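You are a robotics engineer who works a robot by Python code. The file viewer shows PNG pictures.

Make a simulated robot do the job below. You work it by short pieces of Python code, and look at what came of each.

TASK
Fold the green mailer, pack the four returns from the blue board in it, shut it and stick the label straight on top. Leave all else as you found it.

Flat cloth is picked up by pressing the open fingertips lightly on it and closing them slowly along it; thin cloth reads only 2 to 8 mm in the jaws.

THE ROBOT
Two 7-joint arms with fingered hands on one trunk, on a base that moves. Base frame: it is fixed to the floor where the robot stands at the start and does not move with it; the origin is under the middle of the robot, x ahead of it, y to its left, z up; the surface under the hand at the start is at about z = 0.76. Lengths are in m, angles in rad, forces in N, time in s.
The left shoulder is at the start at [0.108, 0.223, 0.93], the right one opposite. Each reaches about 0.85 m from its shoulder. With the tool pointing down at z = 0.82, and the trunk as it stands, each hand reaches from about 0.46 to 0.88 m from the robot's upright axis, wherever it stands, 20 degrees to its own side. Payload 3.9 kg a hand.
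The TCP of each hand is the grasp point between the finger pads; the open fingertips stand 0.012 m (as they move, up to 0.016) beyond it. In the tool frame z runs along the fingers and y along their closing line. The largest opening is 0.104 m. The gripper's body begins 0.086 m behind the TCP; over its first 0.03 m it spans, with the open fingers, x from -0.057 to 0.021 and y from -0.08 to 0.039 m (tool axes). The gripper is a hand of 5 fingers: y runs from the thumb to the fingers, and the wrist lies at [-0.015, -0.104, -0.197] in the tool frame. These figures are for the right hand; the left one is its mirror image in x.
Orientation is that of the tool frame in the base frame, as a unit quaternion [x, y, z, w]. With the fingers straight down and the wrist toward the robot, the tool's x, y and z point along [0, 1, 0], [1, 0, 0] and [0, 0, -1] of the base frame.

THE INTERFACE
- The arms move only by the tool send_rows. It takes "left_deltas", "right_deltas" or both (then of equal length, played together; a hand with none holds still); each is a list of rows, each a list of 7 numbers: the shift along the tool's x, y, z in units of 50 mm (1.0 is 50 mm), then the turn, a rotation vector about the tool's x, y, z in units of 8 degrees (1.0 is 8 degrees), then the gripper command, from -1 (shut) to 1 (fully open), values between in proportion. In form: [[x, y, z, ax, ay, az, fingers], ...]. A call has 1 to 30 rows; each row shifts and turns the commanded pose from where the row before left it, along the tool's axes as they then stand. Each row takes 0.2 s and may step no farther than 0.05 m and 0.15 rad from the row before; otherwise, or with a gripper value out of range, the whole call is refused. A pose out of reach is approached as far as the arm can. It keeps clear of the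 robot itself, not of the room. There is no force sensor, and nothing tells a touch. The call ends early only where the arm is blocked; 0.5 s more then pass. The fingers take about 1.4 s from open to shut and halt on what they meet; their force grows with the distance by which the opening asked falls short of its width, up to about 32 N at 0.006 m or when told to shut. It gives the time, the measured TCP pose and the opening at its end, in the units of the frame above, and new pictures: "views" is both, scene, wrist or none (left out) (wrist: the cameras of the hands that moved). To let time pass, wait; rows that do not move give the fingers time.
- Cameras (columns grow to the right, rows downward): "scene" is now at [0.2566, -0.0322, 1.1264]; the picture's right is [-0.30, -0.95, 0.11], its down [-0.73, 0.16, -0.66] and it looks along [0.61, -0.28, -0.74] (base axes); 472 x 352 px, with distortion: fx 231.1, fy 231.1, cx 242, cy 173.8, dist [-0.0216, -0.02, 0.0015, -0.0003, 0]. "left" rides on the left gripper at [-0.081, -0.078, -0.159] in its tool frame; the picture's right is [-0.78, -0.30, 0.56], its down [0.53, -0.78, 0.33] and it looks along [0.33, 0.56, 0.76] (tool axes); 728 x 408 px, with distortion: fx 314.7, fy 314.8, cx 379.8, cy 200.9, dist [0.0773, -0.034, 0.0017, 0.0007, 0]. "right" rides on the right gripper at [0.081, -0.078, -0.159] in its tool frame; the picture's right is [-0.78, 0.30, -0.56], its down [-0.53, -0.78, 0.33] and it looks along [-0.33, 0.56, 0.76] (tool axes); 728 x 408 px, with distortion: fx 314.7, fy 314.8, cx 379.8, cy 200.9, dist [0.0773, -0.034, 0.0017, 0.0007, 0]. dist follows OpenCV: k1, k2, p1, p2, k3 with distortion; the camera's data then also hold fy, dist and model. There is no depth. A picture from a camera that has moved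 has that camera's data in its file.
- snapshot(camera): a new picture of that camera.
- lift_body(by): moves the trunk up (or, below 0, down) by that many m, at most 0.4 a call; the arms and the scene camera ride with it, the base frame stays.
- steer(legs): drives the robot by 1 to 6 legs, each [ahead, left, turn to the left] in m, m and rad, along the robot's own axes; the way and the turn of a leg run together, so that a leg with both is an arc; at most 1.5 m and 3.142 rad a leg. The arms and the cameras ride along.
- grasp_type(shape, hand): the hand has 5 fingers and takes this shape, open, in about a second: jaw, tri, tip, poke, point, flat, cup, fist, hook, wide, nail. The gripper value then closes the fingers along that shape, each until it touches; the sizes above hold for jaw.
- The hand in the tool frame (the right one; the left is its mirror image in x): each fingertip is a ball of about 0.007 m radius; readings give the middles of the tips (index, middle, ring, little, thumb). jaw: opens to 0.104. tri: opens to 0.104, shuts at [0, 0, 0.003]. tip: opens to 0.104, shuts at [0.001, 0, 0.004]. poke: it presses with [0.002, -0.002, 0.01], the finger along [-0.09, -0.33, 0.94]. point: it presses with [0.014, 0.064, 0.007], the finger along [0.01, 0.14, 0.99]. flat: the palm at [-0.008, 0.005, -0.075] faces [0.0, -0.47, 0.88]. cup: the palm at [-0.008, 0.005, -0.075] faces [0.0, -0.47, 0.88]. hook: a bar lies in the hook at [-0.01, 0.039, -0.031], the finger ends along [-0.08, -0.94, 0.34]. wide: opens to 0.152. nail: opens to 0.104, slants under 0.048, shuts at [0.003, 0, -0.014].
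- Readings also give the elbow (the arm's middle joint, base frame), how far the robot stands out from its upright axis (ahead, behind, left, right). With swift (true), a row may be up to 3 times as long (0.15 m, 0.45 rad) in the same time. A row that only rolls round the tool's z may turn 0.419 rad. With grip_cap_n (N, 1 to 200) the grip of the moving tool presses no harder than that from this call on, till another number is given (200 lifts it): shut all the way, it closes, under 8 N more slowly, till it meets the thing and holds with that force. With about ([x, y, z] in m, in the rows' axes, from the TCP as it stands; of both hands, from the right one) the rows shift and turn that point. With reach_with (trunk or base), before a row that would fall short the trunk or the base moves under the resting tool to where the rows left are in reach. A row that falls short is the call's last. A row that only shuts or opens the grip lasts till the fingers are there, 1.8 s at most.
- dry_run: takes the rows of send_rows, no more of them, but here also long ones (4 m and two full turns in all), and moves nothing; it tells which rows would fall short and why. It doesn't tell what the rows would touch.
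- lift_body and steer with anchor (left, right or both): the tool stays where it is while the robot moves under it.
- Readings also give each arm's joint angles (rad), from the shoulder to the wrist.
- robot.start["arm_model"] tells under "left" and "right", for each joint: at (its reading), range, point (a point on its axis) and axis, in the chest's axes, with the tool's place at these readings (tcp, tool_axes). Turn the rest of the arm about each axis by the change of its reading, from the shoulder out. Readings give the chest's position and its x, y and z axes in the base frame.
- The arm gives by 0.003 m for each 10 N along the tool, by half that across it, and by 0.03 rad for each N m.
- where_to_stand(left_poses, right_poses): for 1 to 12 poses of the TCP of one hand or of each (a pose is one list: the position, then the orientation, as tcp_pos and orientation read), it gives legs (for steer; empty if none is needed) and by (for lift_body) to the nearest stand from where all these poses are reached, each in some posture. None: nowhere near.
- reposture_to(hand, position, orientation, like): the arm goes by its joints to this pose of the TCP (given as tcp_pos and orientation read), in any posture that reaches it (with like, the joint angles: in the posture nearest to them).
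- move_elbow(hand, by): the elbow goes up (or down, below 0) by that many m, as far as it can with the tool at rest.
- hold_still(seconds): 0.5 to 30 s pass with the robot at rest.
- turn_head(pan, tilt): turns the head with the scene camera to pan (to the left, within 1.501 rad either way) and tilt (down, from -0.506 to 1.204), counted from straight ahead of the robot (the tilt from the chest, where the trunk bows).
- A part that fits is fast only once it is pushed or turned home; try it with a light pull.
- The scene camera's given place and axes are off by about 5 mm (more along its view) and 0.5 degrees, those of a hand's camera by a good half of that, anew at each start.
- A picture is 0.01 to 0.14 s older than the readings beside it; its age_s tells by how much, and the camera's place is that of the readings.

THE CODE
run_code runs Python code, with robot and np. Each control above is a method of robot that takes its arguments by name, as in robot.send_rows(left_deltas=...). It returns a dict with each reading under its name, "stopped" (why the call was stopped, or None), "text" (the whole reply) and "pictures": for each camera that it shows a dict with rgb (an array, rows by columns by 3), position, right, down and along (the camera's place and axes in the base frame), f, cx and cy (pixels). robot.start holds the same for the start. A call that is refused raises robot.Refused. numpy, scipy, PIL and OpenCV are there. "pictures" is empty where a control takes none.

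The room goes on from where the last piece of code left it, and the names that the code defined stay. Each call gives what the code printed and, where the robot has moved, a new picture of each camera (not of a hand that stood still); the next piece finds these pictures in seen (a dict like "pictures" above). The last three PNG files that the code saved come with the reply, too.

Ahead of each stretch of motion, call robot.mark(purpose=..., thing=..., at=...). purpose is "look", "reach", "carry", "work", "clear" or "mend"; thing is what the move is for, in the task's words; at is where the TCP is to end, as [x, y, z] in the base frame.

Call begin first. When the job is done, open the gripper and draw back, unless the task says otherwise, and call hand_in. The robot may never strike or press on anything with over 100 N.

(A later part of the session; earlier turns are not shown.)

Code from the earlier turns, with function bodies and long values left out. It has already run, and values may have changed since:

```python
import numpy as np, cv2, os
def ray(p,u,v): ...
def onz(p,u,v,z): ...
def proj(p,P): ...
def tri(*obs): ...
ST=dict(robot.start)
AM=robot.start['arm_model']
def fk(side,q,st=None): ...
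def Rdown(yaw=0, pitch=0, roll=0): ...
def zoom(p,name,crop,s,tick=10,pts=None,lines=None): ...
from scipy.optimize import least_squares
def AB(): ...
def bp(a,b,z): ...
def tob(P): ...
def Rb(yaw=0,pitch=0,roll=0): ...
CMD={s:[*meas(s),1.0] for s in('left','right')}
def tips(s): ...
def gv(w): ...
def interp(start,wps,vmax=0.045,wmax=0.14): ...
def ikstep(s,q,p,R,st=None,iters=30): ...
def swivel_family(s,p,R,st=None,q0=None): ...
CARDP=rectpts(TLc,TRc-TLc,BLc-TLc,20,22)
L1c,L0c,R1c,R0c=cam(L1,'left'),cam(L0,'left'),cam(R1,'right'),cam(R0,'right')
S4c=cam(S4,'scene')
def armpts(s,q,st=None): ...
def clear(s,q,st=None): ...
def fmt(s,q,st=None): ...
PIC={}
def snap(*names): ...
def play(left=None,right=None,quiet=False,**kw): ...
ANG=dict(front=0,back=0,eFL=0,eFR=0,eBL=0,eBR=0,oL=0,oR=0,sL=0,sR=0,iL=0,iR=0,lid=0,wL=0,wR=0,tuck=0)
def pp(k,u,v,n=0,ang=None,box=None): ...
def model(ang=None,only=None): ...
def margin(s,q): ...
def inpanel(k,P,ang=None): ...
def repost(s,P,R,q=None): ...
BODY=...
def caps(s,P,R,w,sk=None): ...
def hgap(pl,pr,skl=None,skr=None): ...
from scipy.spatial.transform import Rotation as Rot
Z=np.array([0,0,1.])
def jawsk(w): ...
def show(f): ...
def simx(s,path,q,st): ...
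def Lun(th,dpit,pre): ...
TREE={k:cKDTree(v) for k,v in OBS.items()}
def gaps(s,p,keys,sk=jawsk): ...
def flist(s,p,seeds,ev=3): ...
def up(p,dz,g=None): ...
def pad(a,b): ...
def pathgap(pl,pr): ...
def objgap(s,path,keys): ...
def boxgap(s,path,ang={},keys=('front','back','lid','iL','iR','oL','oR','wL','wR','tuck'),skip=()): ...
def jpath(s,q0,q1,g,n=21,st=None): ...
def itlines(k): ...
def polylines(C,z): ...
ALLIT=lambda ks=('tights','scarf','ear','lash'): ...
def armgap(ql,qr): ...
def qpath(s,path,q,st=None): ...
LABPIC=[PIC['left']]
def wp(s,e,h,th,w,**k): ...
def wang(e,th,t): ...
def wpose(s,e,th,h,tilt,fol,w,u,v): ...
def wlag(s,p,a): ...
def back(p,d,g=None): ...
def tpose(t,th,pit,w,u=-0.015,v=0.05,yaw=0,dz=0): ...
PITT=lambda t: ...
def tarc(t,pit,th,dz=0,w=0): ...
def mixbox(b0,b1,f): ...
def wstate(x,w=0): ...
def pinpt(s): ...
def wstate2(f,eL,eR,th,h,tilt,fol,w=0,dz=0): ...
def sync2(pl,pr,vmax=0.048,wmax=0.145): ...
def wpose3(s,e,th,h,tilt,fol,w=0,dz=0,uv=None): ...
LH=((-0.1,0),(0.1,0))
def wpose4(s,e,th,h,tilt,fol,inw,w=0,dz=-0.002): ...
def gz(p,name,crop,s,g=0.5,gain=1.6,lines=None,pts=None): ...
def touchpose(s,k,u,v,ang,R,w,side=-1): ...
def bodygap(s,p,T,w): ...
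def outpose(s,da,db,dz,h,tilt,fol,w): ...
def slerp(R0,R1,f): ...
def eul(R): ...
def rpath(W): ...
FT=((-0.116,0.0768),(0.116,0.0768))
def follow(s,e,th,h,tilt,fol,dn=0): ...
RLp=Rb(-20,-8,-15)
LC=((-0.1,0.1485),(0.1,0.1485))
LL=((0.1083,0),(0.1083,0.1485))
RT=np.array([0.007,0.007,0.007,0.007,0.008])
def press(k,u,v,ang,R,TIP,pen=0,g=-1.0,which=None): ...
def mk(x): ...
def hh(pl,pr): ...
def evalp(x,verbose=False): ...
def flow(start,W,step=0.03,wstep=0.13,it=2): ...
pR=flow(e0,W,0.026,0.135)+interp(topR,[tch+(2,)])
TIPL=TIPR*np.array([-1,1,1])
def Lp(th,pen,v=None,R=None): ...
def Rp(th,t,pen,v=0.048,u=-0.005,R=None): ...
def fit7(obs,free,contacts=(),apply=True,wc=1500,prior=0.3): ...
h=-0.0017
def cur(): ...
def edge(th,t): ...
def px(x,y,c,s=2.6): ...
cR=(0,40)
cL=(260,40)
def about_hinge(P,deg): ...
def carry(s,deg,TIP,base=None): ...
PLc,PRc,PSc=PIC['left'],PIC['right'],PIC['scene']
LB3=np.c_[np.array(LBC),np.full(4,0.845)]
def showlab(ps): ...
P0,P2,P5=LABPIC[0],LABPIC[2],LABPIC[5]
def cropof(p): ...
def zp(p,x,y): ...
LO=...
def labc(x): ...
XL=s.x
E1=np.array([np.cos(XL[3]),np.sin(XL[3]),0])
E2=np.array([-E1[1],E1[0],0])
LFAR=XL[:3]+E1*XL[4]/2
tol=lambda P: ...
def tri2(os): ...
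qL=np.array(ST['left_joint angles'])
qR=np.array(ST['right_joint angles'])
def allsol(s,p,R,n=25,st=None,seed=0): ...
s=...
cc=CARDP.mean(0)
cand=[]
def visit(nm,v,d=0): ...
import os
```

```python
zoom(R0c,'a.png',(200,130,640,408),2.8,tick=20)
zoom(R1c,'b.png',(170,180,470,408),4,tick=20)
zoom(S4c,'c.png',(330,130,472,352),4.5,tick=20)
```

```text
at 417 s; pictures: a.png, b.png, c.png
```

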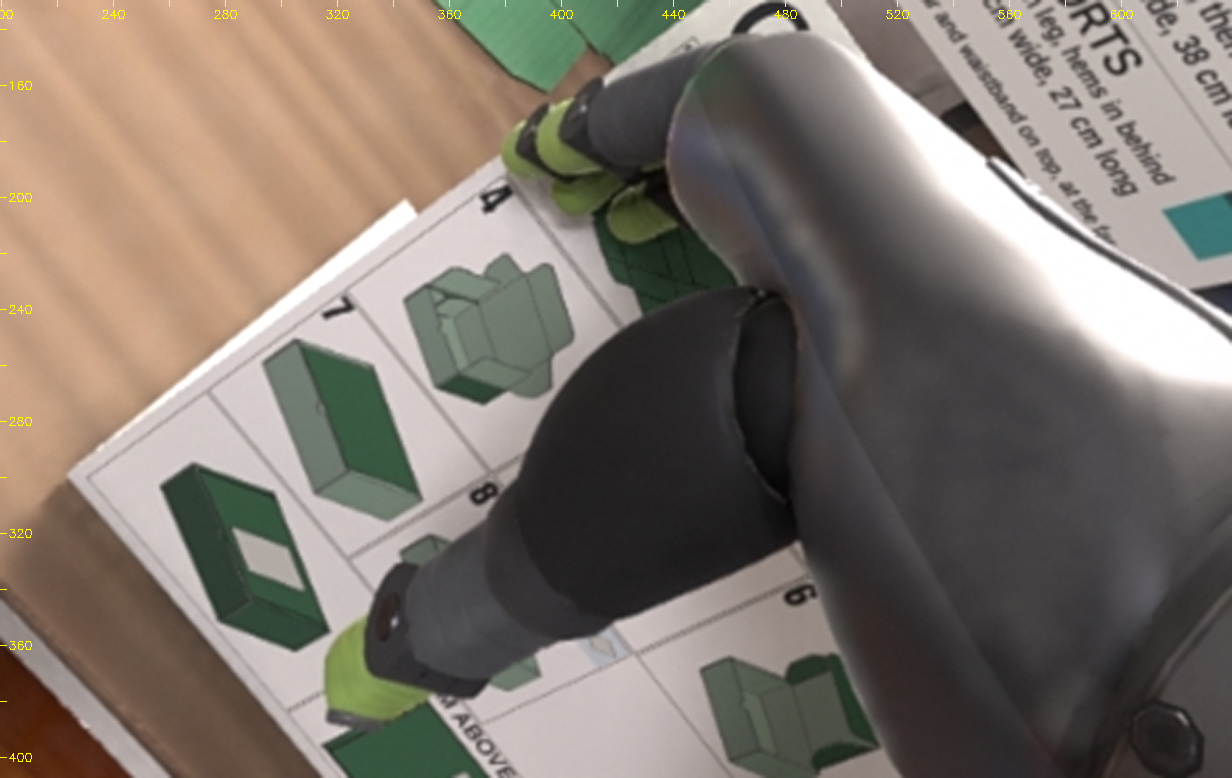

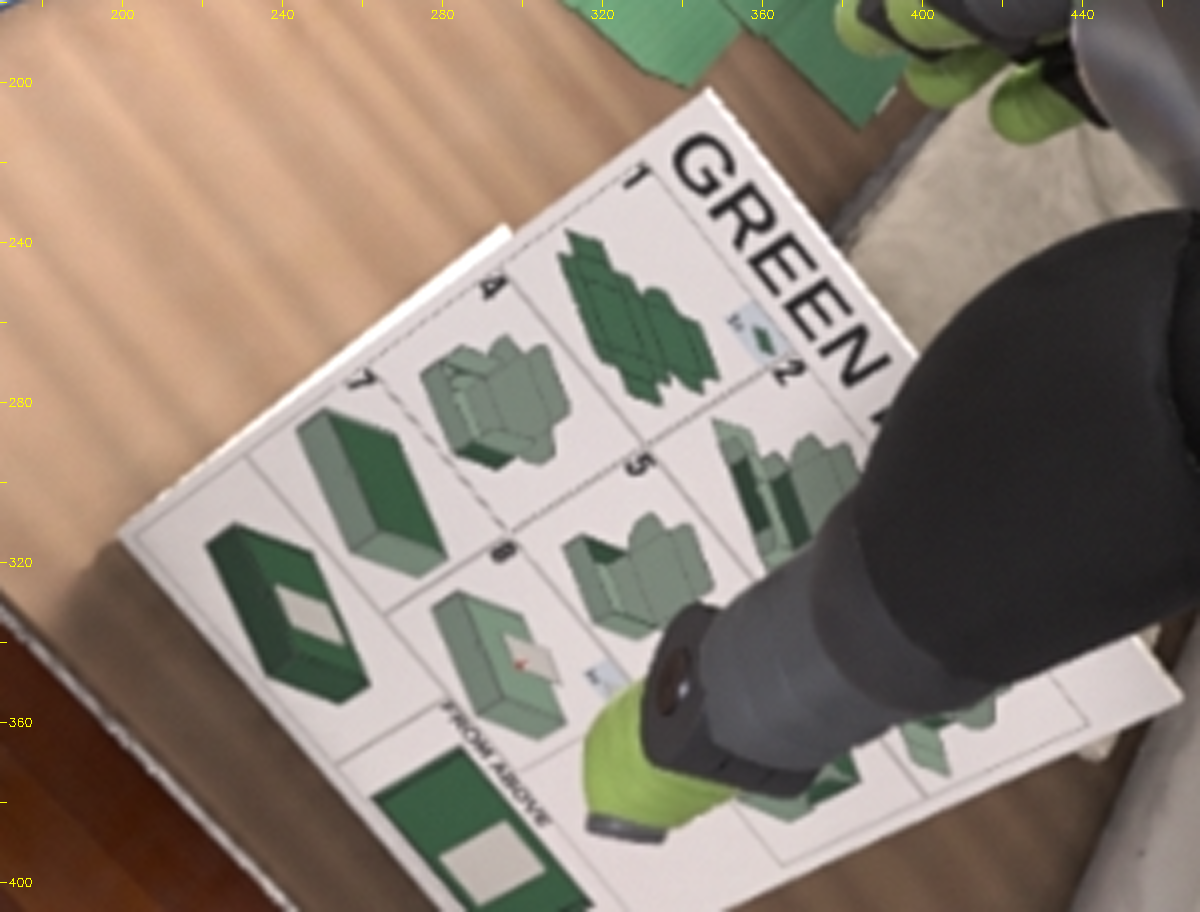

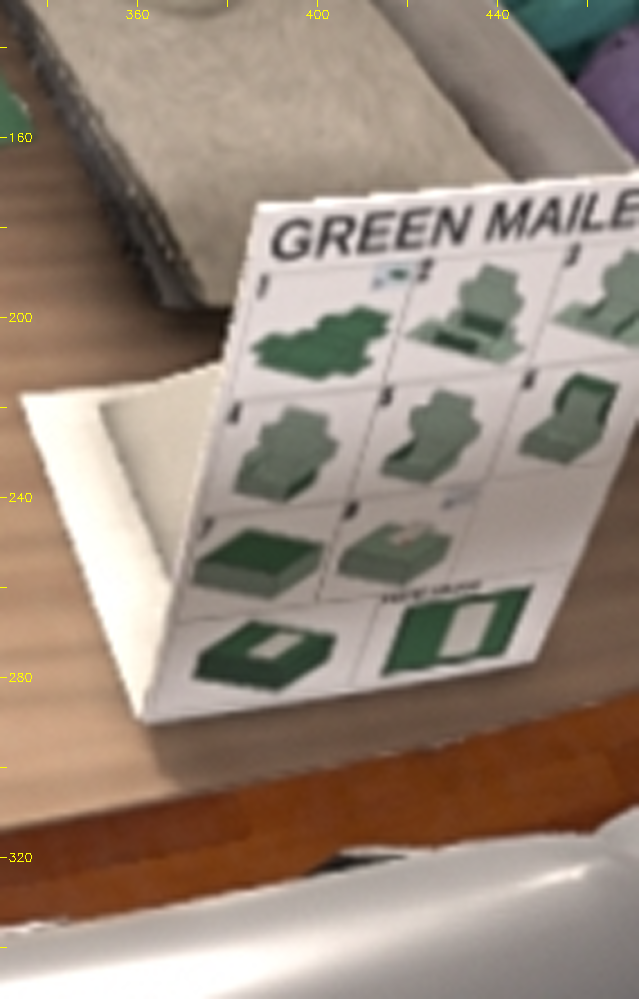

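```python
ANG.update(lid=ANG['lid']+9,tuck=99)
obs=[(PRc,'front',0.116,0.0768,0,*px(310,418,cR)),(PRc,'front',0.116,0,0,*px(152,688,cR)),(PRc,'front',-0.116,0.0768,0,*px(1200,766,cR)),(PRc,'front',-0.116,0,h,*px(1035,897,cR)),(PRc,'front',*FT,0,*px(600,525,cR),'l'),(PRc,'lid',0.1083,0.1485,h,*px(535,172,cR)),
(PRc,'lid',*LC,h,*px(700,262,cR),'l'),(PRc,'lid',*LC,h,*px(990,437,cR),'l'),(PRc,'tuck',(0.103,0),(0.103,0.055),h,*px(470,338,cR),'l'),
(PLc,'lid',-0.1083,0,h,*px(455,133,cL)),(PLc,'lid',-0.1083,0.1485,h,*px(1048,200,cL)),(PLc,'lid',*LC,h,*px(770,668,cL),'l'),(PLc,'front',-0.116,0.0768,0,*px(1076,328,cL)),(PLc,'front',*FT,0,*px(757,905,cL),'l'),(PLc,'lid',0.1083,0,h,*px(45,716,cL))]
fit7(obs,('lid','tuck','front','back'),[('tuck',tips('right'),-0.0078),('lid',tips('left'),-0.0078)],wc=700); A,B=AB()
print(inpanel('lid',tips('left'))); print(cur()); print('hinge',np.round(tob(pp('lid',0,0)),4))
TH=ANG['lid']-90+ANG['back']
ds=np.linspace(0,91.5-TH,7)[1:]
pl=[carry('left',d,TIPL) for d in ds]
for y in pl: print(np.round(tob(y[0]+y[1]@TIPL[0]),4))
print(simx('left',pl,qL,None)[1])
```

```text
box [0.8483 0.0215 0.761 ] yaw 1.60 moved [1.8 2.7 0. ] {'lid': 71.2, 'tuck': 96.7, 'front': 84.7, 'back': 91.5} theta 72.7 res [-4.4  0.4  1.   0.8  1.7  1.5 -0.4  0.1  2.5 -4.3 -1.1  3.2  1.3 -1.6 -2.1 -5.1  4.6 -7.4 -0.1  1.2 -6.1 -4.3 -6.7 -0.9 -0.2 -0.7]
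[[ 0.0206  0.0667 -0.0096]
 [ 0.0329  0.0552 -0.009 ]
 [ 0.0474  0.0423 -0.0088]
 [ 0.0594  0.0347 -0.019 ]
 [ 0.0174  0.0502 -0.0175]]
(array([ 0.0185,  0.0632, -0.0041]), array([-0.0008,  0.0269, -0.0048]))
hinge [0.0763 0.     0.0806]
[0.016  0.0185 0.1   ]
[0.015  0.0185 0.0967]
[0.0142 0.0185 0.0933]
[0.0136 0.0185 0.0899]
[0.0132 0.0185 0.0865]
[0.013  0.0185 0.083 ]
card 0.651 prn 0.333 tab 0.188 err 0.000 |q6| 0.71 jump 0.01 marg 0.81 q [ 1.42  0.65 -1.76  1.44  1.36 -0.71  0.7 ]
at 417 s; pictures: none, as the robot has not moved
```

```python
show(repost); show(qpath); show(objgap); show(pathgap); print(list(TREE))
TAU=35
Rpk=Rdown(np.degrees(XL[3]),TAU-90,0); Ppk=LFAR-E1*0.013
pre=(Ppk-Rpk[:,2]*0.05,Rpk,gv(0.04))
print(Ppk,pre[0])
flist('right',pre,[[1.71,0.55,-2.18,1.9,1.74,-1.05,1.37]],2)
Rpl=Rb(180,TAU-90,0); ppl=(bp(-0.038,-0.02,0.14),Rpl,-1)
print('place'); flist('right',ppl,[[1.9,-0.2,-2.4,1.5,1.5,-0.5,-1.57]],2)
```

```text
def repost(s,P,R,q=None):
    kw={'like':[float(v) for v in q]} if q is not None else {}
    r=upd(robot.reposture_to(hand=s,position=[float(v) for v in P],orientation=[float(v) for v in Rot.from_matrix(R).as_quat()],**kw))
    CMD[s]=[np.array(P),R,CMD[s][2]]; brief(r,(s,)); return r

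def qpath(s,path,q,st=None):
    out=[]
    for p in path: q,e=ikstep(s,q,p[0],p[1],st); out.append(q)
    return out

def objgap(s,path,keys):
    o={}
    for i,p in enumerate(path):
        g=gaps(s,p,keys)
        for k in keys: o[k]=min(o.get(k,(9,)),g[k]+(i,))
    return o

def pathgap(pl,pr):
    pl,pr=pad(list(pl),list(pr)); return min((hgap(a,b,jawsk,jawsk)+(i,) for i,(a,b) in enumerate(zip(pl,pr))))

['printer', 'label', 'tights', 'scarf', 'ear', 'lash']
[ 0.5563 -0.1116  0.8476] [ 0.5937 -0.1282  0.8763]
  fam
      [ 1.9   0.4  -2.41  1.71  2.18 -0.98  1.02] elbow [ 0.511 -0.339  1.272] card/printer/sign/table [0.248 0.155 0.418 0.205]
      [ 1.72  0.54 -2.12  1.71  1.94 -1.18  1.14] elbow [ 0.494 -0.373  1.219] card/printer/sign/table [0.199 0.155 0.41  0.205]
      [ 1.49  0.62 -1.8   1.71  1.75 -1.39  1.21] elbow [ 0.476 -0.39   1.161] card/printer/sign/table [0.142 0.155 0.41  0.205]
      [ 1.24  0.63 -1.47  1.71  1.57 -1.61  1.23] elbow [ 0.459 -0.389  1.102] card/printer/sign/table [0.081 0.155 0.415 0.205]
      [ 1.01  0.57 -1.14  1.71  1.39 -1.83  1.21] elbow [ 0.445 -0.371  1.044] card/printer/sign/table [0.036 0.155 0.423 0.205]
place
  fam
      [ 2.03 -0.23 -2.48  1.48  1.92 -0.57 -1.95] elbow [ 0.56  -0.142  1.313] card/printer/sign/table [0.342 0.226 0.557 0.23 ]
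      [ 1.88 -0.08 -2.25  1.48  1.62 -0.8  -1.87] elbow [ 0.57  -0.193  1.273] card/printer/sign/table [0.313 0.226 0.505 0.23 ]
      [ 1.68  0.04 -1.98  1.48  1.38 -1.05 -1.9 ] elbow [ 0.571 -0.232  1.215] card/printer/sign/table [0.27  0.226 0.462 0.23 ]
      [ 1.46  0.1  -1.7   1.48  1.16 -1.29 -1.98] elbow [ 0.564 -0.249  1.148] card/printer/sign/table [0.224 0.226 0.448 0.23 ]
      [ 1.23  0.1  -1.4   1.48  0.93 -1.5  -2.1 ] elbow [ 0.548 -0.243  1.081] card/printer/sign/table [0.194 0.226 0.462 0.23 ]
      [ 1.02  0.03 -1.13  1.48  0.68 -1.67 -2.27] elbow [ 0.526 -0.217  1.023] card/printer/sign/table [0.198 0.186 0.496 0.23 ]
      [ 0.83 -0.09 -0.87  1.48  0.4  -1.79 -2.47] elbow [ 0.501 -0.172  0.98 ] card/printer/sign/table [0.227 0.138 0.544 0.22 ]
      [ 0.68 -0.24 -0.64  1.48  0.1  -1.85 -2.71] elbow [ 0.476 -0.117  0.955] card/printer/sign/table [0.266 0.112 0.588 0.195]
at 417 s; pictures: none, as the robot has not moved
```

```python
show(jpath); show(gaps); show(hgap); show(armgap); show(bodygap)
R0_=CMD['right']
off=(R0_[0]-A*0.035+Z*0.035,Rb(-9,28,0),gv(0.04))
pr=[(R0_[0]-A*0.007+Z*0.001,R0_[1],-1.0)]+interp((R0_[0]-A*0.007+Z*0.001,R0_[1],-1.0),[off+(4,)])
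print([boxgap('right',[y],{},('front','lid','tuck'))[:2] for y in pr])
q1,txt=simx('right',pr,qR,None); print(txt)
qpre,e=ikstep('right',[1.72,0.54,-2.12,1.71,1.94,-1.18,1.14],pre[0],pre[1]); print(qpre,e)
for t in np.linspace(0,1,9):
    q=q1+(qpre-q1)*t; p_,R_,_,_=fk('right',q); y=(p_,R_,gv(0.04)); c_,r_,n_=caps('right',p_,R_,0.04,jawsk)
    print(round(t,2),np.round(p_,3),np.round(clear('right',q),3),'label',round(float((TREE['label'].query(c_)[0]-r_).min()),3),'box',boxgap('right',[y],{},('front','lid','oR'))[:2],'left',hh(pl[-1],y))
```

```text
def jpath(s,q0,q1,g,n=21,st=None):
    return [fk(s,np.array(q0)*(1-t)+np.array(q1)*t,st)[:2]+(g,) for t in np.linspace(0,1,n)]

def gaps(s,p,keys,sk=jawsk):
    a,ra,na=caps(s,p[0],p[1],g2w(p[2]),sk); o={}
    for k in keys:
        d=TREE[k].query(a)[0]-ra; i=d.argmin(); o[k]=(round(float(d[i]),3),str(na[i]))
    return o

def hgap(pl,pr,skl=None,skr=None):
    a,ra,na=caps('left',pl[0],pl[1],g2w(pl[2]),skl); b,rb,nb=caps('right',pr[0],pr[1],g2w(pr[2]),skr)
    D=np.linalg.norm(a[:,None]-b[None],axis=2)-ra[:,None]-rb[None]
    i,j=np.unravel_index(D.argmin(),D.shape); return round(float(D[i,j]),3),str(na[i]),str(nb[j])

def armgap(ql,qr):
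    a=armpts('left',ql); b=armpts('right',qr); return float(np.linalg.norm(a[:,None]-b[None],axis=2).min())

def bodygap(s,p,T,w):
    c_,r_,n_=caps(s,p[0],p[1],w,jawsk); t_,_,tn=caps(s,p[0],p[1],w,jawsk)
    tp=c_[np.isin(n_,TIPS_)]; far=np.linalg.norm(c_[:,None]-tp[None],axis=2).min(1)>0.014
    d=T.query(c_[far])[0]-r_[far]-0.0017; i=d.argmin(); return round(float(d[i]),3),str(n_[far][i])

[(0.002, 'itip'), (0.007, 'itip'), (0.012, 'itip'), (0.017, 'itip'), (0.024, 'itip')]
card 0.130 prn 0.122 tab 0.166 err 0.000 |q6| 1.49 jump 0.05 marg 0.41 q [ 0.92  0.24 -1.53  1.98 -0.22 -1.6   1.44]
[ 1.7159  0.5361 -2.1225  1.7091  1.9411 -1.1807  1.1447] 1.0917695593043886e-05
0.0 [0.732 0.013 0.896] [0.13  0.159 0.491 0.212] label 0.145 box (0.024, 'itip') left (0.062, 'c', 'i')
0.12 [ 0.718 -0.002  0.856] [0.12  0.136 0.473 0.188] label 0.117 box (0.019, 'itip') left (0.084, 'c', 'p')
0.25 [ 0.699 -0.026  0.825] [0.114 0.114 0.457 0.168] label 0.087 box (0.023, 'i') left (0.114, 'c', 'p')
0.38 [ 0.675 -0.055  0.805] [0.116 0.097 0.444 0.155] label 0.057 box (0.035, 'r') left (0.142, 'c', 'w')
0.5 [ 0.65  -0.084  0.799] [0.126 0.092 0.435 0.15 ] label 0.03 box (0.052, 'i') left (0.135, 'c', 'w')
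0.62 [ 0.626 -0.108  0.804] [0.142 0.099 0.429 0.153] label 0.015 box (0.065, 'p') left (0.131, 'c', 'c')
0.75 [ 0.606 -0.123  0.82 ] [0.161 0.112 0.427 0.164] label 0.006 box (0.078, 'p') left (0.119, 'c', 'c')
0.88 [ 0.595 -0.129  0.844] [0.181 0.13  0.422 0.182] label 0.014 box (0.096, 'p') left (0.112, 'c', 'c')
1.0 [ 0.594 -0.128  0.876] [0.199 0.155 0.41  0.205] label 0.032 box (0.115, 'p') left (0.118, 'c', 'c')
at 417 s; pictures: none, as the robot has not moved
```

```python
def ikw(s,q,p,R,w,iters=20):
    rg=np.array(AM[s]['range']); q=np.array(q,float); Wi=1/np.array(w,float)
    for _ in range(iters):
        t,T,pts,ax=fk(s,q); e=np.r_[p-t,0.3*Rot.from_matrix(R@T.T).as_rotvec()]
        if np.linalg.norm(e)<2e-4: break
        J=np.vstack([np.cross(ax,t-pts).T,0.3*ax.T]); dq=Wi*(J.T@np.linalg.solve((J*Wi)@J.T+1e-5*np.eye(6),e)); q=np.clip(q+dq*min(1,0.2/np.abs(dq).max()),rg[:,0],rg[:,1])
    return q
qs0=np.array([0.8,0.27,-1.49,1.65,-0.58,-1.6,2.68])
for w in([1]*7,[2,2,2,2,1,1,1],[4,4,4,4,1,1,1],[10,10,10,10,1,1,1],[100,100,100,100,1,1,1]):
    q=qs0
    for y in pR: q=ikw('right',q,y[0],y[1],w)
    print(w,np.round(q,2))
print('real [1.045 0.178 -1.443 1.944 -0.215 -1.625 1.372]')
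mid=(np.array([0.655,-0.085,0.925]),slerp(off[1],Rpk,0.6),gv(0.04))
hi=(pre[0]+np.array([0.012,-0.003,0.022]),Rpk,gv(0.04))
path=pr[:1]+flow(pr[0],[off,mid,hi],0.04,0.14)
print(len(path))
for w in([1]*7,[4,4,4,4,1,1,1],[100,100,100,100,1,1,1]):
    q=qR; cs=[]
    for y in path: q=ikw('right',q,y[0],y[1],w); cs.append(clear('right',q)[0])
    print(w,np.round(q,2),np.round(cs,3))
```

```text
[1, 1, 1, 1, 1, 1, 1] [ 1.24  0.2  -1.63  1.94 -0.08 -1.64  1.58]
[2, 2, 2, 2, 1, 1, 1] [ 1.13  0.2  -1.53  1.94 -0.15 -1.62  1.48]
[4, 4, 4, 4, 1, 1, 1] [ 1.05  0.19 -1.46  1.94 -0.21 -1.61  1.39]
[10, 10, 10, 10, 1, 1, 1] [ 0.99  0.18 -1.4   1.94 -0.25 -1.59  1.33]
[100, 100, 100, 100, 1, 1, 1] [ 0.95  0.17 -1.35  1.94 -0.28 -1.58  1.28]
real [1.045 0.178 -1.443 1.944 -0.215 -1.625 1.372]
13
[1, 1, 1, 1, 1, 1, 1] [ 0.92  0.49 -0.92  1.68  1.3  -2.01  1.17] [0.138 0.128 0.119 0.109 0.1   0.092 0.084 0.078 0.072 0.067 0.063 0.058 0.05 ]
[4, 4, 4, 4, 1, 1, 1] [ 1.06  0.56 -1.13  1.68  1.43 -1.86  1.2 ] [0.138 0.129 0.119 0.108 0.096 0.086 0.077 0.07  0.065 0.06  0.055 0.05  0.046]
[100, 100, 100, 100, 1, 1, 1] [ 1.15  0.59 -1.27  1.68  1.51 -1.77  1.21] [0.138 0.129 0.119 0.107 0.097 0.088 0.083 0.079 0.077 0.074 0.071 0.067 0.063]
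at 417 s; pictures: none, as the robot has not moved
```

```python
WW=[4,4,4,4,1,1,1]
def simw(s,path,q):
    qs=[]
    for y in path: q=ikw(s,q,y[0],y[1],WW); qs.append(q)
    return qs
def rep(s,qs,path):
    cl=np.array([clear(s,q) for q in qs]); err=max(np.linalg.norm(fk(s,q)[0]-y[0]) for q,y in zip(qs,path))
    return 'card %.3f prn %.3f tab %.3f marg %.2f |q6| %.2f err %.3f q %s'%(cl[:,0].min(),cl[:,1].min(),cl[:,3].min(),min(margin(s,q) for q in qs),min(abs(q[5]) for q in qs),err,np.round(qs[-1],2))
q1=simw('right',pr,qR)[-1]
for f,P in[(0.45,[0.675,-0.06,0.93]),(0.6,[0.655,-0.085,0.93]),(0.75,[0.635,-0.105,0.93]),(1.0,[0.612,-0.135,0.935])]:
    Rm=slerp(off[1],Rpk,f); P=np.array(P)
    fam=swivel_family('right',P,Rm,None,simw('right',interp(off,[(P,Rm,0)]),q1)[-1])
    for tgt in(-2.0,-2.25):
        qm=min(fam,key=lambda q:abs(q[2]-tgt)); jp=jpath('right',q1,qm,gv(0.04),15); qs=[q1+(qm-q1)*t for t in np.linspace(0,1,15)]
        rest=interp((P,Rm,gv(0.04)),[pre,(Ppk,Rpk,gv(0.04))])
        print(f,tgt,'zmin %.3f'%min(y[0][2] for y in jp),objgap('right',jp,['label'])['label'],boxgap('right',jp,{},('front','lid','oR'))[:2],min(hh(pl[-1],y) for y in jp),'\n   A',rep('right',qs,jp),'\n   B',rep('right',simw('right',rest,qm),rest))
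```

```text
0.45 -2.0 zmin 0.894 (0.105, 'ttip', 13) (0.023, 'itip') (0.057, 'c', 'p') 
   A card 0.125 prn 0.159 tab 0.212 marg 0.41 |q6| 1.24 err 0.000 q [ 1.77  0.42 -1.94  2.06  1.06 -1.24  1.79] 
   B card 0.163 prn 0.108 tab 0.177 marg 0.49 |q6| 1.17 err 0.000 q [ 1.59  0.58 -2.05  1.83  1.78 -1.17  1.29]
0.45 -2.25 zmin 0.894 (0.103, 'ttip', 13) (0.024, 'itip') (0.056, 'c', 'i') 
   A card 0.130 prn 0.159 tab 0.212 marg 0.36 |q6| 0.99 err 0.000 q [ 2.02  0.29 -2.21  2.06  1.15 -0.99  1.93] 
   B card 0.218 prn 0.108 tab 0.177 marg 0.21 |q6| 0.90 err 0.000 q [ 1.81  0.45 -2.35  1.83  1.99 -0.93  1.2 ]
0.6 -2.0 zmin 0.875 (0.08, 'ttip', 11) (0.021, 'itip') (0.062, 'c', 'i') 
   A card 0.124 prn 0.157 tab 0.212 marg 0.41 |q6| 1.08 err 0.000 q [ 1.9   0.46 -2.06  1.99  1.39 -1.08  1.62] 
   B card 0.187 prn 0.108 tab 0.177 marg 0.38 |q6| 1.07 err 0.000 q [ 1.69  0.53 -2.19  1.83  1.86 -1.07  1.26]
0.6 -2.25 zmin 0.872 (0.075, 'ttip', 11) (0.022, 'itip') (0.062, 'c', 'i') 
   A card 0.128 prn 0.156 tab 0.211 marg 0.36 |q6| 0.95 err 0.000 q [ 2.02  0.39 -2.21  1.99  1.46 -0.95  1.65] 
   B card 0.213 prn 0.108 tab 0.177 marg 0.24 |q6| 0.94 err 0.000 q [ 1.79  0.46 -2.33  1.83  1.97 -0.96  1.21]
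0.75 -2.0 zmin 0.854 (0.055, 'ttip', 10) (0.02, 'itip') (0.062, 'c', 'i') 
   A card 0.121 prn 0.141 tab 0.199 marg 0.41 |q6| 1.12 err 0.000 q [ 1.88  0.52 -2.06  1.9   1.66 -1.12  1.4 ] 
   B card 0.185 prn 0.108 tab 0.177 marg 0.39 |q6| 1.08 err 0.000 q [ 1.68  0.54 -2.17  1.83  1.85 -1.08  1.26]
0.75 -2.25 zmin 0.850 (0.047, 'ttip', 10) (0.021, 'itip') (0.062, 'c', 'i') 
   A card 0.125 prn 0.137 tab 0.196 marg 0.36 |q6| 0.99 err 0.000 q [ 1.99  0.45 -2.21  1.9   1.75 -0.99  1.38] 
   B card 0.210 prn 0.108 tab 0.177 marg 0.25 |q6| 0.97 err 0.000 q [ 1.78  0.47 -2.31  1.83  1.96 -0.97  1.22]
1.0 -2.0 zmin 0.821 (0.037, 'ttip', 9) (0.016, 'itip') (0.062, 'c', 'i') 
   A card 0.117 prn 0.117 tab 0.172 marg 0.41 |q6| 1.30 err 0.000 q [ 1.82  0.55 -2.08  1.68  2.04 -1.3   1.1 ] 
   B card 0.184 prn 0.108 tab 0.177 marg 0.39 |q6| 1.08 err 0.000 q [ 1.68  0.54 -2.17  1.83  1.85 -1.08  1.26]
1.0 -2.25 zmin 0.816 (0.027, 'ttip', 9) (0.017, 'itip') (0.062, 'c', 'i') 
   A card 0.123 prn 0.110 tab 0.167 marg 0.34 |q6| 1.20 err 0.000 q [ 1.92  0.49 -2.23  1.68  2.15 -1.2   1.04] 
   B card 0.211 prn 0.108 tab 0.177 marg 0.25 |q6| 0.96 err 0.000 q [ 1.78  0.47 -2.32  1.83  1.96 -0.96  1.21]
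at 417 s; pictures: none, as the robot has not moved
```

```python
ds=np.linspace(0,91.5-TH,7)[1:]
pl=[carry('left',d,TIPL) for d in ds]
pl=[(p+A*0.002*min(1,(i+1)/2)-Z*0.002*(i+1)/6,R,g) for i,(p,R,g) in enumerate(pl)]
pl=[(CMD['left'][0]+A*0.001,CMD['left'][1],-1.0)]+pl
robot.mark(purpose='work',thing='lid of the green mailer',at=[float(v) for v in pl[-1][0]])
r=play(left=pl,right=pr,views='both')
PLc,PRc,PSc=PIC['left'],PIC['right'],PIC['scene']
a1=dict(lid=90+90-ANG['back'],tuck=93)
zoom(PLc,'a.png',(200,20,728,408),2.3,tick=20,lines=model(a1,only=['front','lid','back']))
zoom(PRc,'b.png',(0,20,520,408),2.3,tick=20,lines=model(a1,only=['front','lid','back']))
zoom(PSc,'c.png',(140,110,330,260),6,tick=10)
print(np.round(tob(tips('left')),4))
```

```text
t 418.9 stopped None
left tcp(box) [0.0178 0.0243 0.0895] off mm(a,b,z) [ 2.3 -2.   5.5] rot [ 0.002 -0.006  0.001] w 0.0002
    q [1.44, 0.656, -1.778, 1.442, 1.367, -0.7, 0.695] clear [0.651 0.337 0.659 0.193]
right tcp(box) [-0.1181 -0.0064  0.1367] off mm(a,b,z) [-1.2 -0.8  1.7] rot [0.003 0.001 0.005] w 0.04
    q [0.922, 0.237, -1.527, 1.988, -0.218, -1.611, 1.435] clear [0.13  0.16  0.489 0.214]
[[0.0121 0.0195 0.09  ]
 [0.0229 0.0318 0.086 ]
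 [0.0303 0.0473 0.0859]
 [0.0454 0.0583 0.0894]
 [0.0302 0.0163 0.0926]]
at 419 s; pictures: scene, right, left, a.png, b.png, c.png
```

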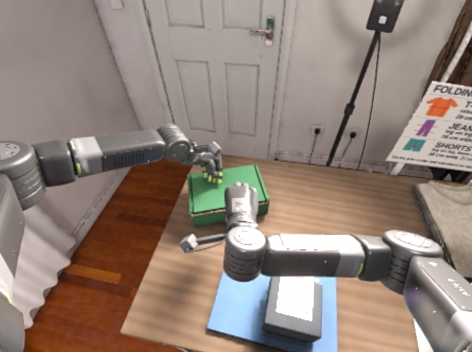

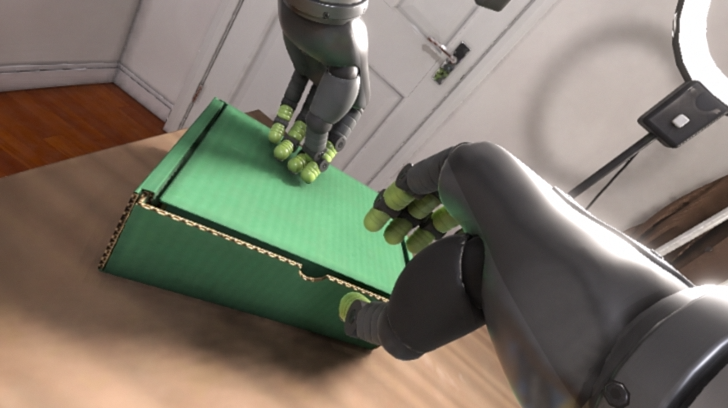

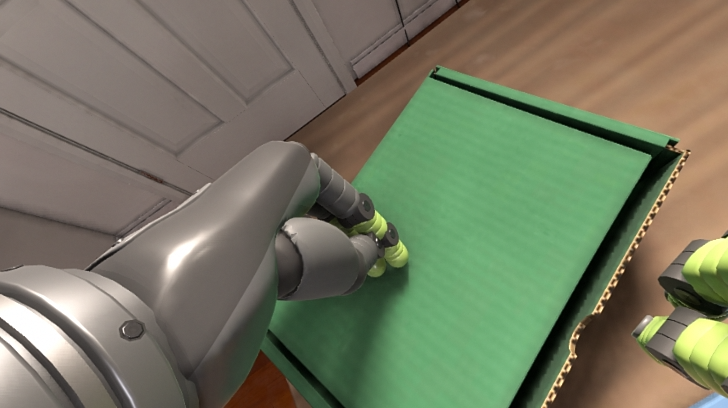

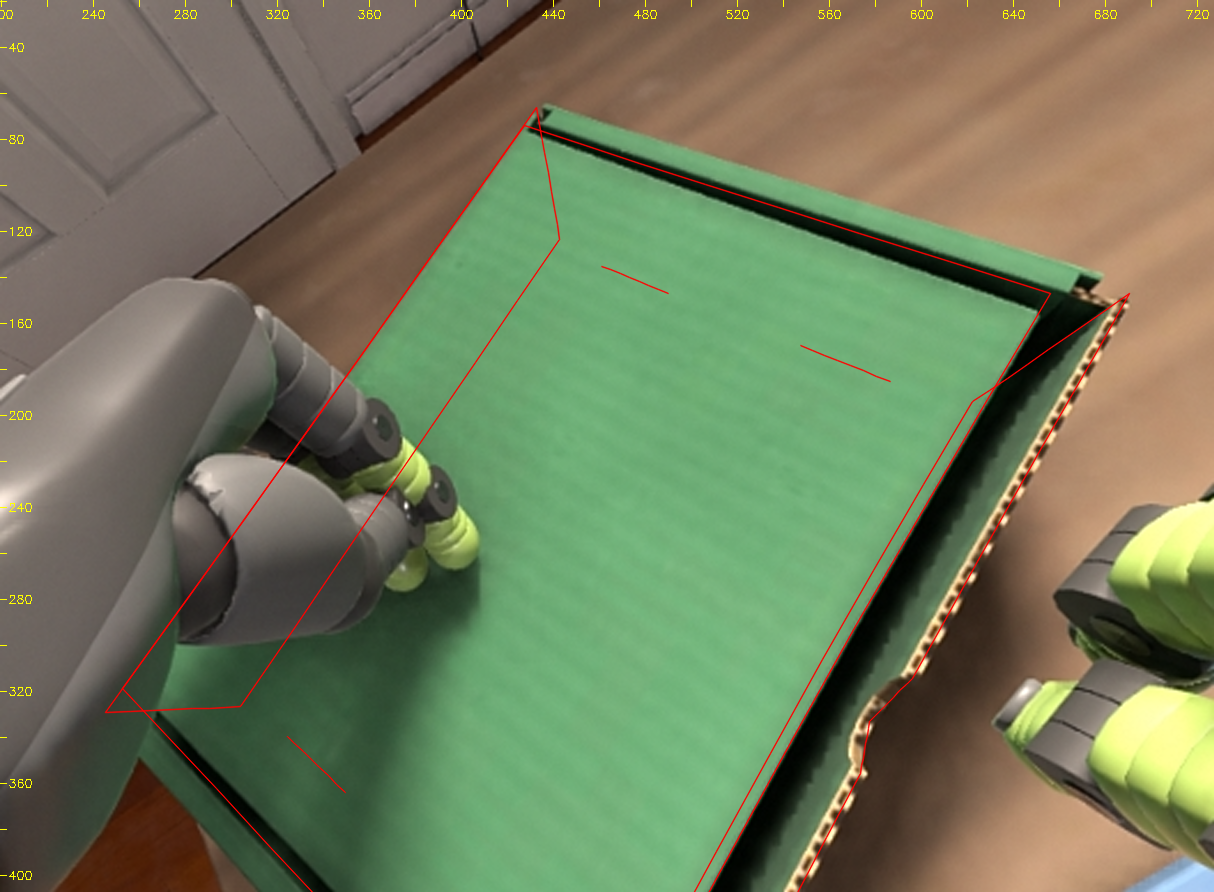

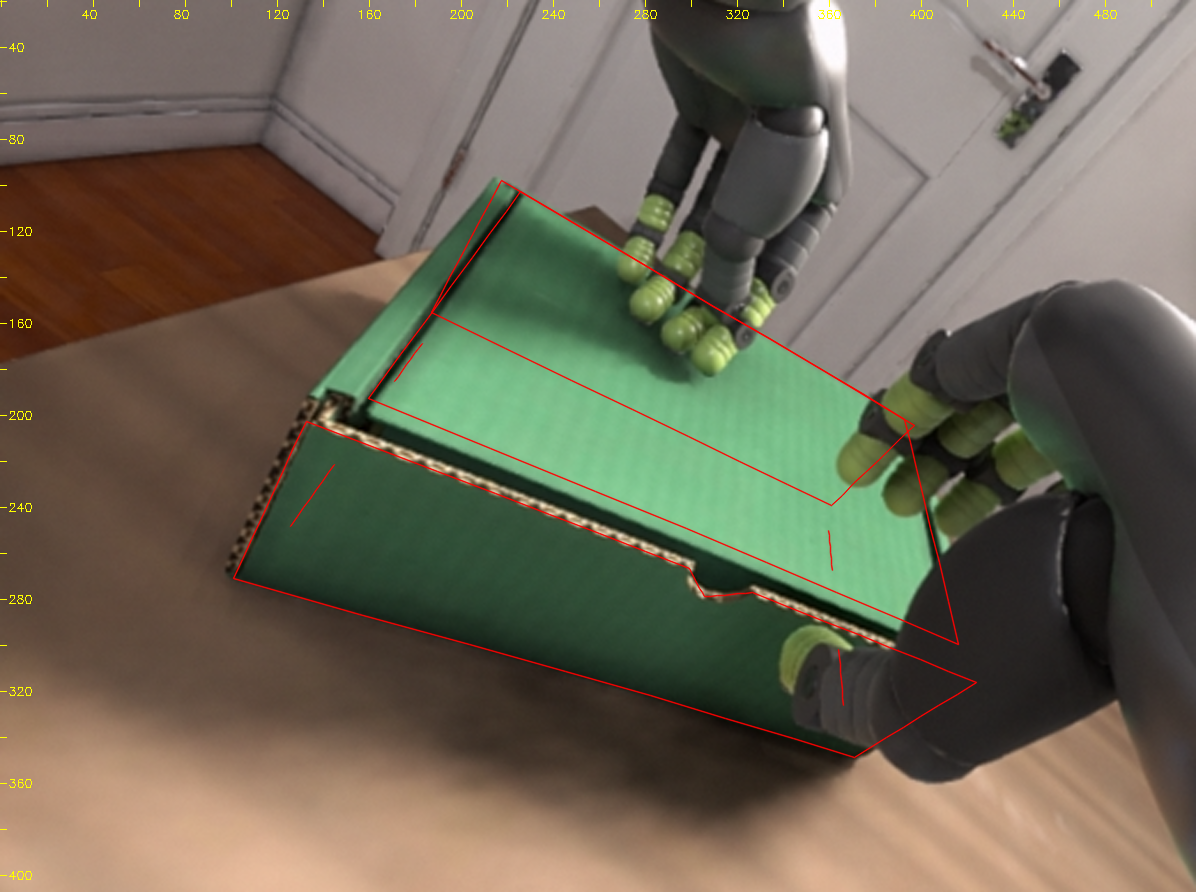

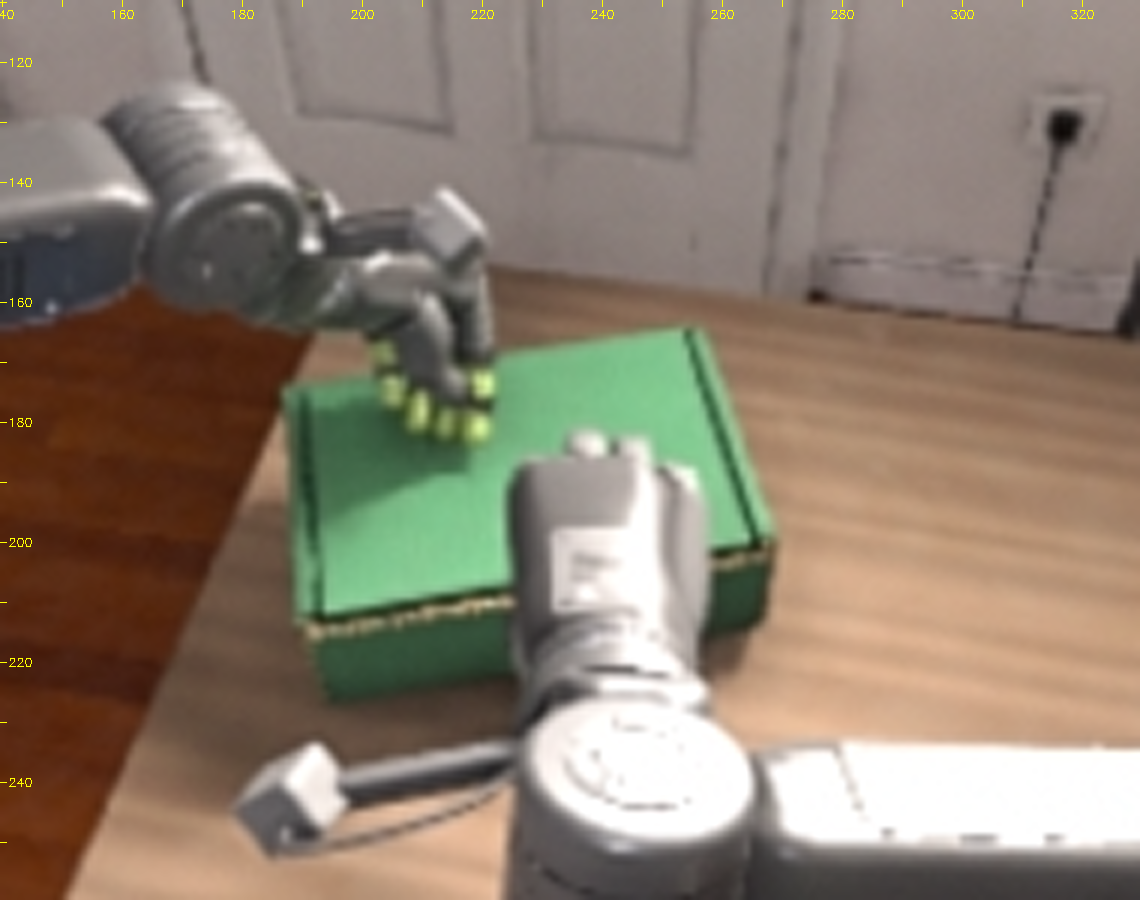

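```python
ANG.update(lid=91,tuck=88)
cL2=(200,20);cR2=(0,20); p2=lambda x,y,c:px(x,y,c,2.3)
obs=[(PRc,'front',0.116,0.0768,0,*p2(316,421,cR2)),(PRc,'front',0.116,0,0,*p2(236,577,cR2)),(PRc,'front',*FT,0,*p2(560,510,cR2),'l'),(PRc,'front',*FT,0,*p2(860,632,cR2),'l'),(PRc,'front',0,0.066,0,*p2(716,597,cR2)),
(PRc,'lid',0.1083,0.1485,h,*p2(368,411,cR2)),(PRc,'lid',*LC,h,*p2(700,551,cR2),'l'),(PRc,'lid',0.1083,0,h,*p2(522,194,cR2)),(PRc,'lid',*LH,h,*p2(860,386,cR2),'l'),
(PLc,'lid',-0.1083,0,h,*p2(527,130,cL2)),(PLc,'lid',-0.1083,0.1485,h,*p2(1039,312,cL2)),(PLc,'lid',*LC,h,*p2(800,722,cL2),'l'),(PLc,'front',-0.116,0.0768,0,*p2(1122,303,cL2)),(PLc,'front',*FT,0,*p2(820,845,cL2),'l'),(PLc,'lid',*LL,h,*p2(250,808,cL2),'l'),(PLc,'lid',*LH,h,*p2(400,305,cL2),'l')]
fit7(obs,('lid','front','back'),[('lid',tips('left'),-0.0078)],wc=700); A,B=AB()
gz(PLc,'a.png',(600,100,728,220),8,g=0.6,gain=1.4)
gz(PRc,'b.png',(90,160,220,290),8,g=0.6,gain=1.4)
for nm,(u,v) in dict(fr=p2(1039,312,cL2),hr=p2(527,130,cL2),rim=p2(1122,303,cL2),sideF=p2(1101,277,cL2),sideB=p2(547,105,cL2)).items(): print(nm,np.round(tob(onz(PLc,u,v,0.761+(0.078 if nm=='fr' else 0.081))),4))
```

```text
box [0.8487 0.0206 0.761 ] yaw 1.39 moved [ 0.3 -0.9  0. ] {'lid': 91.0, 'front': 85.0, 'back': 92.3} theta 93.3 res [-2.5 -0.9  0.  -0.3  1.9  0.6 -4.9 -1.  -3.2  2.1  0.2  0.6 -2.   1.5  0.1 -5.   1.5 -2.7 -0.5  2.5 -5.7 -1.9 -2.1 -2.  -0.1]
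fr [-0.0726 -0.1036  0.078 ]
hr [ 0.0734 -0.1052  0.081 ]
rim [-0.0849 -0.1105  0.081 ]
sideF [-0.0791 -0.1153  0.081 ]
sideB [ 0.0727 -0.1161  0.081 ]
at 419 s; pictures: a.png, b.png
```

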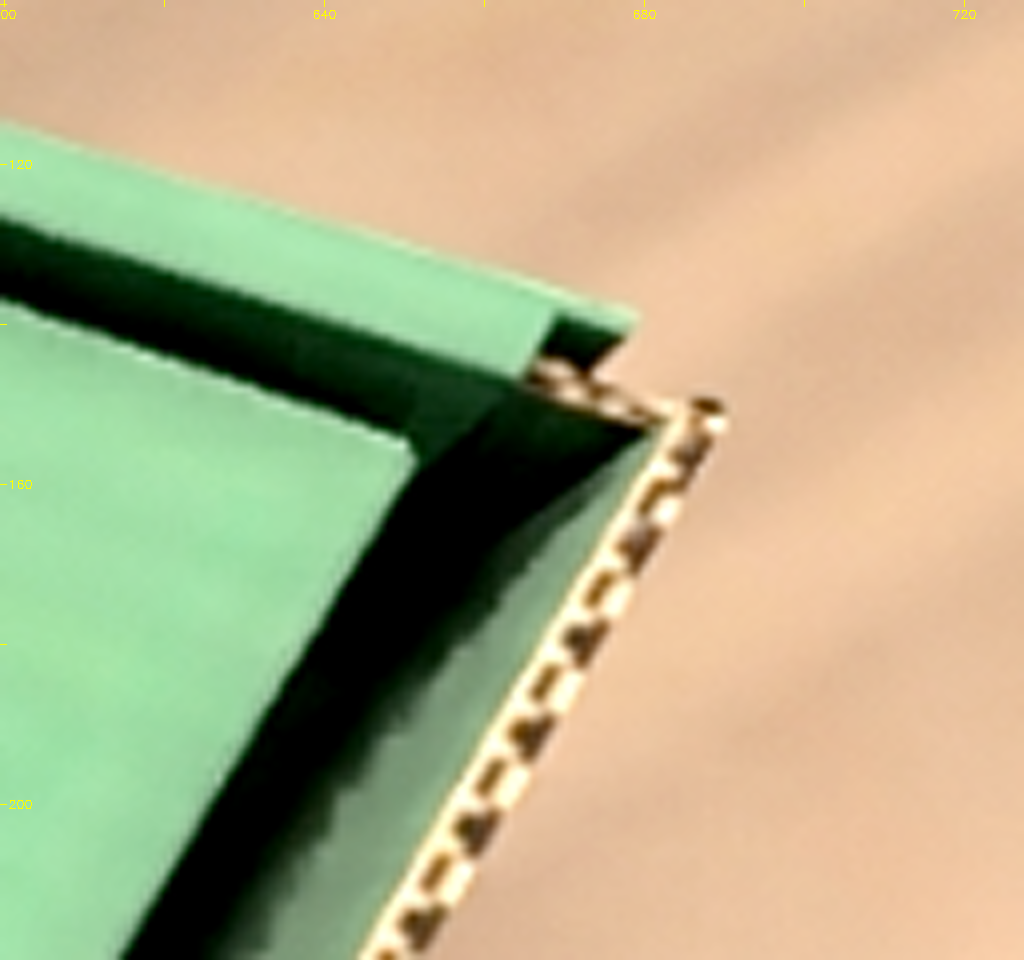

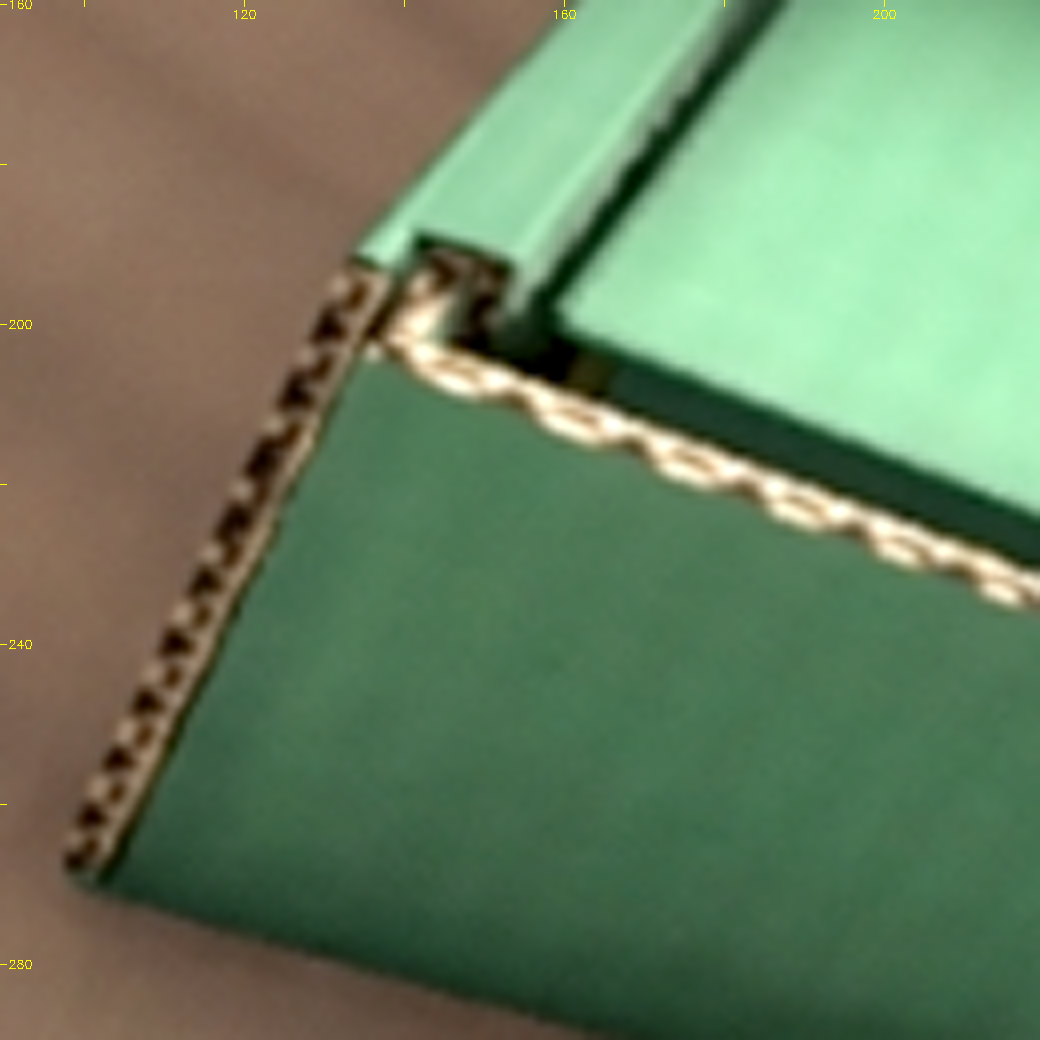

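```python
qL=np.array(ST['left_joint angles']); qR=np.array(ST['right_joint angles'])
print('lid top',[np.round(tob(pp('lid',-0.02,v,-0.0017)),4) for v in(0,0.074,0.1485)])
plR=(bp(-0.039,-0.02,0.103),Rb(180,TAU-90,0),gv(0.01)); plR2=(bp(-0.039,-0.02,0.103),Rb(180,-65,0),gv(0.01))
fam=swivel_family('right',plR[0],plR[1],None,[1.68,0.04,-1.98,1.48,1.38,-1.05,-1.9]); qpl=min(fam,key=lambda q:abs(q[2]+2.0)); print(fmt('right',qpl))
res=[]
for yaw in(-30,-45,-60,-75,-90):
  for pit in(-20,-10,0,10,20):
    for rol in(-25,-15,-5,5,15):
        R=Rb(yaw,pit,rol); y=(bp(0.047,-0.02,0.091)-R@TIPL[0],R,-1.0)
        tz=tob(y[0]+TIPL@R.T); lab=0.0807+np.maximum(0,0.0565-tz[:,0])*0.23; gp=tz[:,2]-RT-lab
        q,e=ikstep('left',qL,y[0],R); 
        res.append((yaw,pit,rol,round(float(gp[1:].min()-gp[0]),4),hh(y,plR)[0],round(armgap(q,qpl),3),round(margin('left',q),2),round(e,4),round(abs(q[5]),2),round(np.degrees(Rot.from_matrix(RLp.T@R).magnitude())),round(q[3],2)))
for x in sorted([x for x in res if x[3]>0.0005 and x[4]>0.025 and x[7]<1e-3],key=lambda x:x[9])[:14]: print(x)
```

```text
lid top [array([ 0.0752, -0.02  ,  0.0822]), array([ 0.0013, -0.02  ,  0.078 ]), array([-0.0731, -0.02  ,  0.0738])]
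[ 1.62  0.02 -2.02  1.45  1.32 -1.01 -1.87] elbow [ 0.575 -0.227  1.192] card/printer/sign/table [0.26  0.203 0.46  0.193]
(-30, -10, -5, 0.0011, 0.049, 0.147, 0.75, np.float64(0.0), np.float64(0.85), 10, np.float64(1.23))
(-30, -20, -5, 0.0011, 0.053, 0.165, 0.72, np.float64(0.0), np.float64(1.0), 15, np.float64(1.0))
(-45, -10, -5, 0.0013, 0.042, 0.159, 0.79, np.float64(0.0), np.float64(0.82), 17, np.float64(1.15))
(-30, -10, 5, 0.0043, 0.03, 0.124, 0.68, np.float64(0.0), np.float64(0.94), 20, np.float64(1.25))
(-45, -20, -5, 0.0013, 0.057, 0.171, 0.69, np.float64(0.0), np.float64(1.01), 21, np.float64(0.91))
(-30, -20, 5, 0.0042, 0.051, 0.141, 0.66, np.float64(0.0001), np.float64(1.07), 23, np.float64(1.01))
(-45, -10, 5, 0.0044, 0.027, 0.139, 0.72, np.float64(0.0), np.float64(0.85), 25, np.float64(1.22))
(-45, -20, 5, 0.0043, 0.054, 0.147, 0.66, np.float64(0.0001), np.float64(1.02), 28, np.float64(0.99))
(-60, -10, -5, 0.0013, 0.041, 0.17, 0.8, np.float64(0.0), np.float64(0.87), 30, np.float64(1.03))
(-60, 0, -5, 0.0012, 0.029, 0.162, 0.88, np.float64(0.0), np.float64(0.67), 31, np.float64(1.18))
(-30, -20, 15, 0.0052, 0.045, 0.117, 0.59, np.float64(0.0), np.float64(1.13), 32, np.float64(1.01))
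(-60, -20, -5, 0.0013, 0.059, 0.172, 0.64, np.float64(0.0), np.float64(1.07), 33, np.float64(0.79))
(-60, 10, -5, 0.0012, 0.026, 0.158, 0.88, np.float64(0.0001), np.float64(0.46), 34, np.float64(1.29))
(-45, -20, 15, 0.0053, 0.029, 0.122, 0.63, np.float64(0.0001), np.float64(1.04), 37, np.float64(1.06))
at 419 s; pictures: none, as the robot has not moved
```

```python
RLq=Rb(-35,-15,0)
hovL=(bp(0.045,0.048,0.122)-RLq@TIPL[0],RLq,-1.0)
L0=tuple(CMD['left']); upL=(L0[0]+Z*0.02,L0[1],-1.0)
pl=interp(L0,[(L0[0]+Z*0.007,L0[1],-1.0)])+flow((L0[0]+Z*0.007,L0[1],-1.0),[upL,hovL],0.02,0.1)
print(len(pl),rep('left',simw('left',pl,qL),pl),min(hh(y,tuple(CMD['right'])) for y in pl))
robot.mark(purpose='clear',thing='lid of the green mailer',at=[float(v) for v in hovL[0]])
r=play(left=pl,views='both'); snap('right')
PLc,PRc,PSc=PIC['left'],PIC['right'],PIC['scene']
zoom(PLc,'a.png',(200,20,728,408),2.3,tick=20,lines=model(only=['front','lid','back']))
zoom(PRc,'b.png',(0,20,520,408),2.3,tick=20,lines=model(only=['front','lid','back']))
```

```text
5 card 0.652 prn 0.337 tab 0.193 marg 0.79 |q6| 0.71 err 0.000 q [ 1.54  0.57 -1.75  1.32  1.39 -1.01  0.51] (0.067, 'c', 'i')
t 420.4 stopped None
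left tcp(box) [0.0459 0.055  0.1268] off mm(a,b,z) [-0.1  0.3 -0.2] rot [ 0.     0.008 -0.   ] w 0.0002
    q [1.567, 0.565, -1.801, 1.325, 1.419, -0.984, 0.513] clear [0.664 0.377 0.66  0.24 ]
at 420 s; pictures: scene, left, a.png, b.png
```

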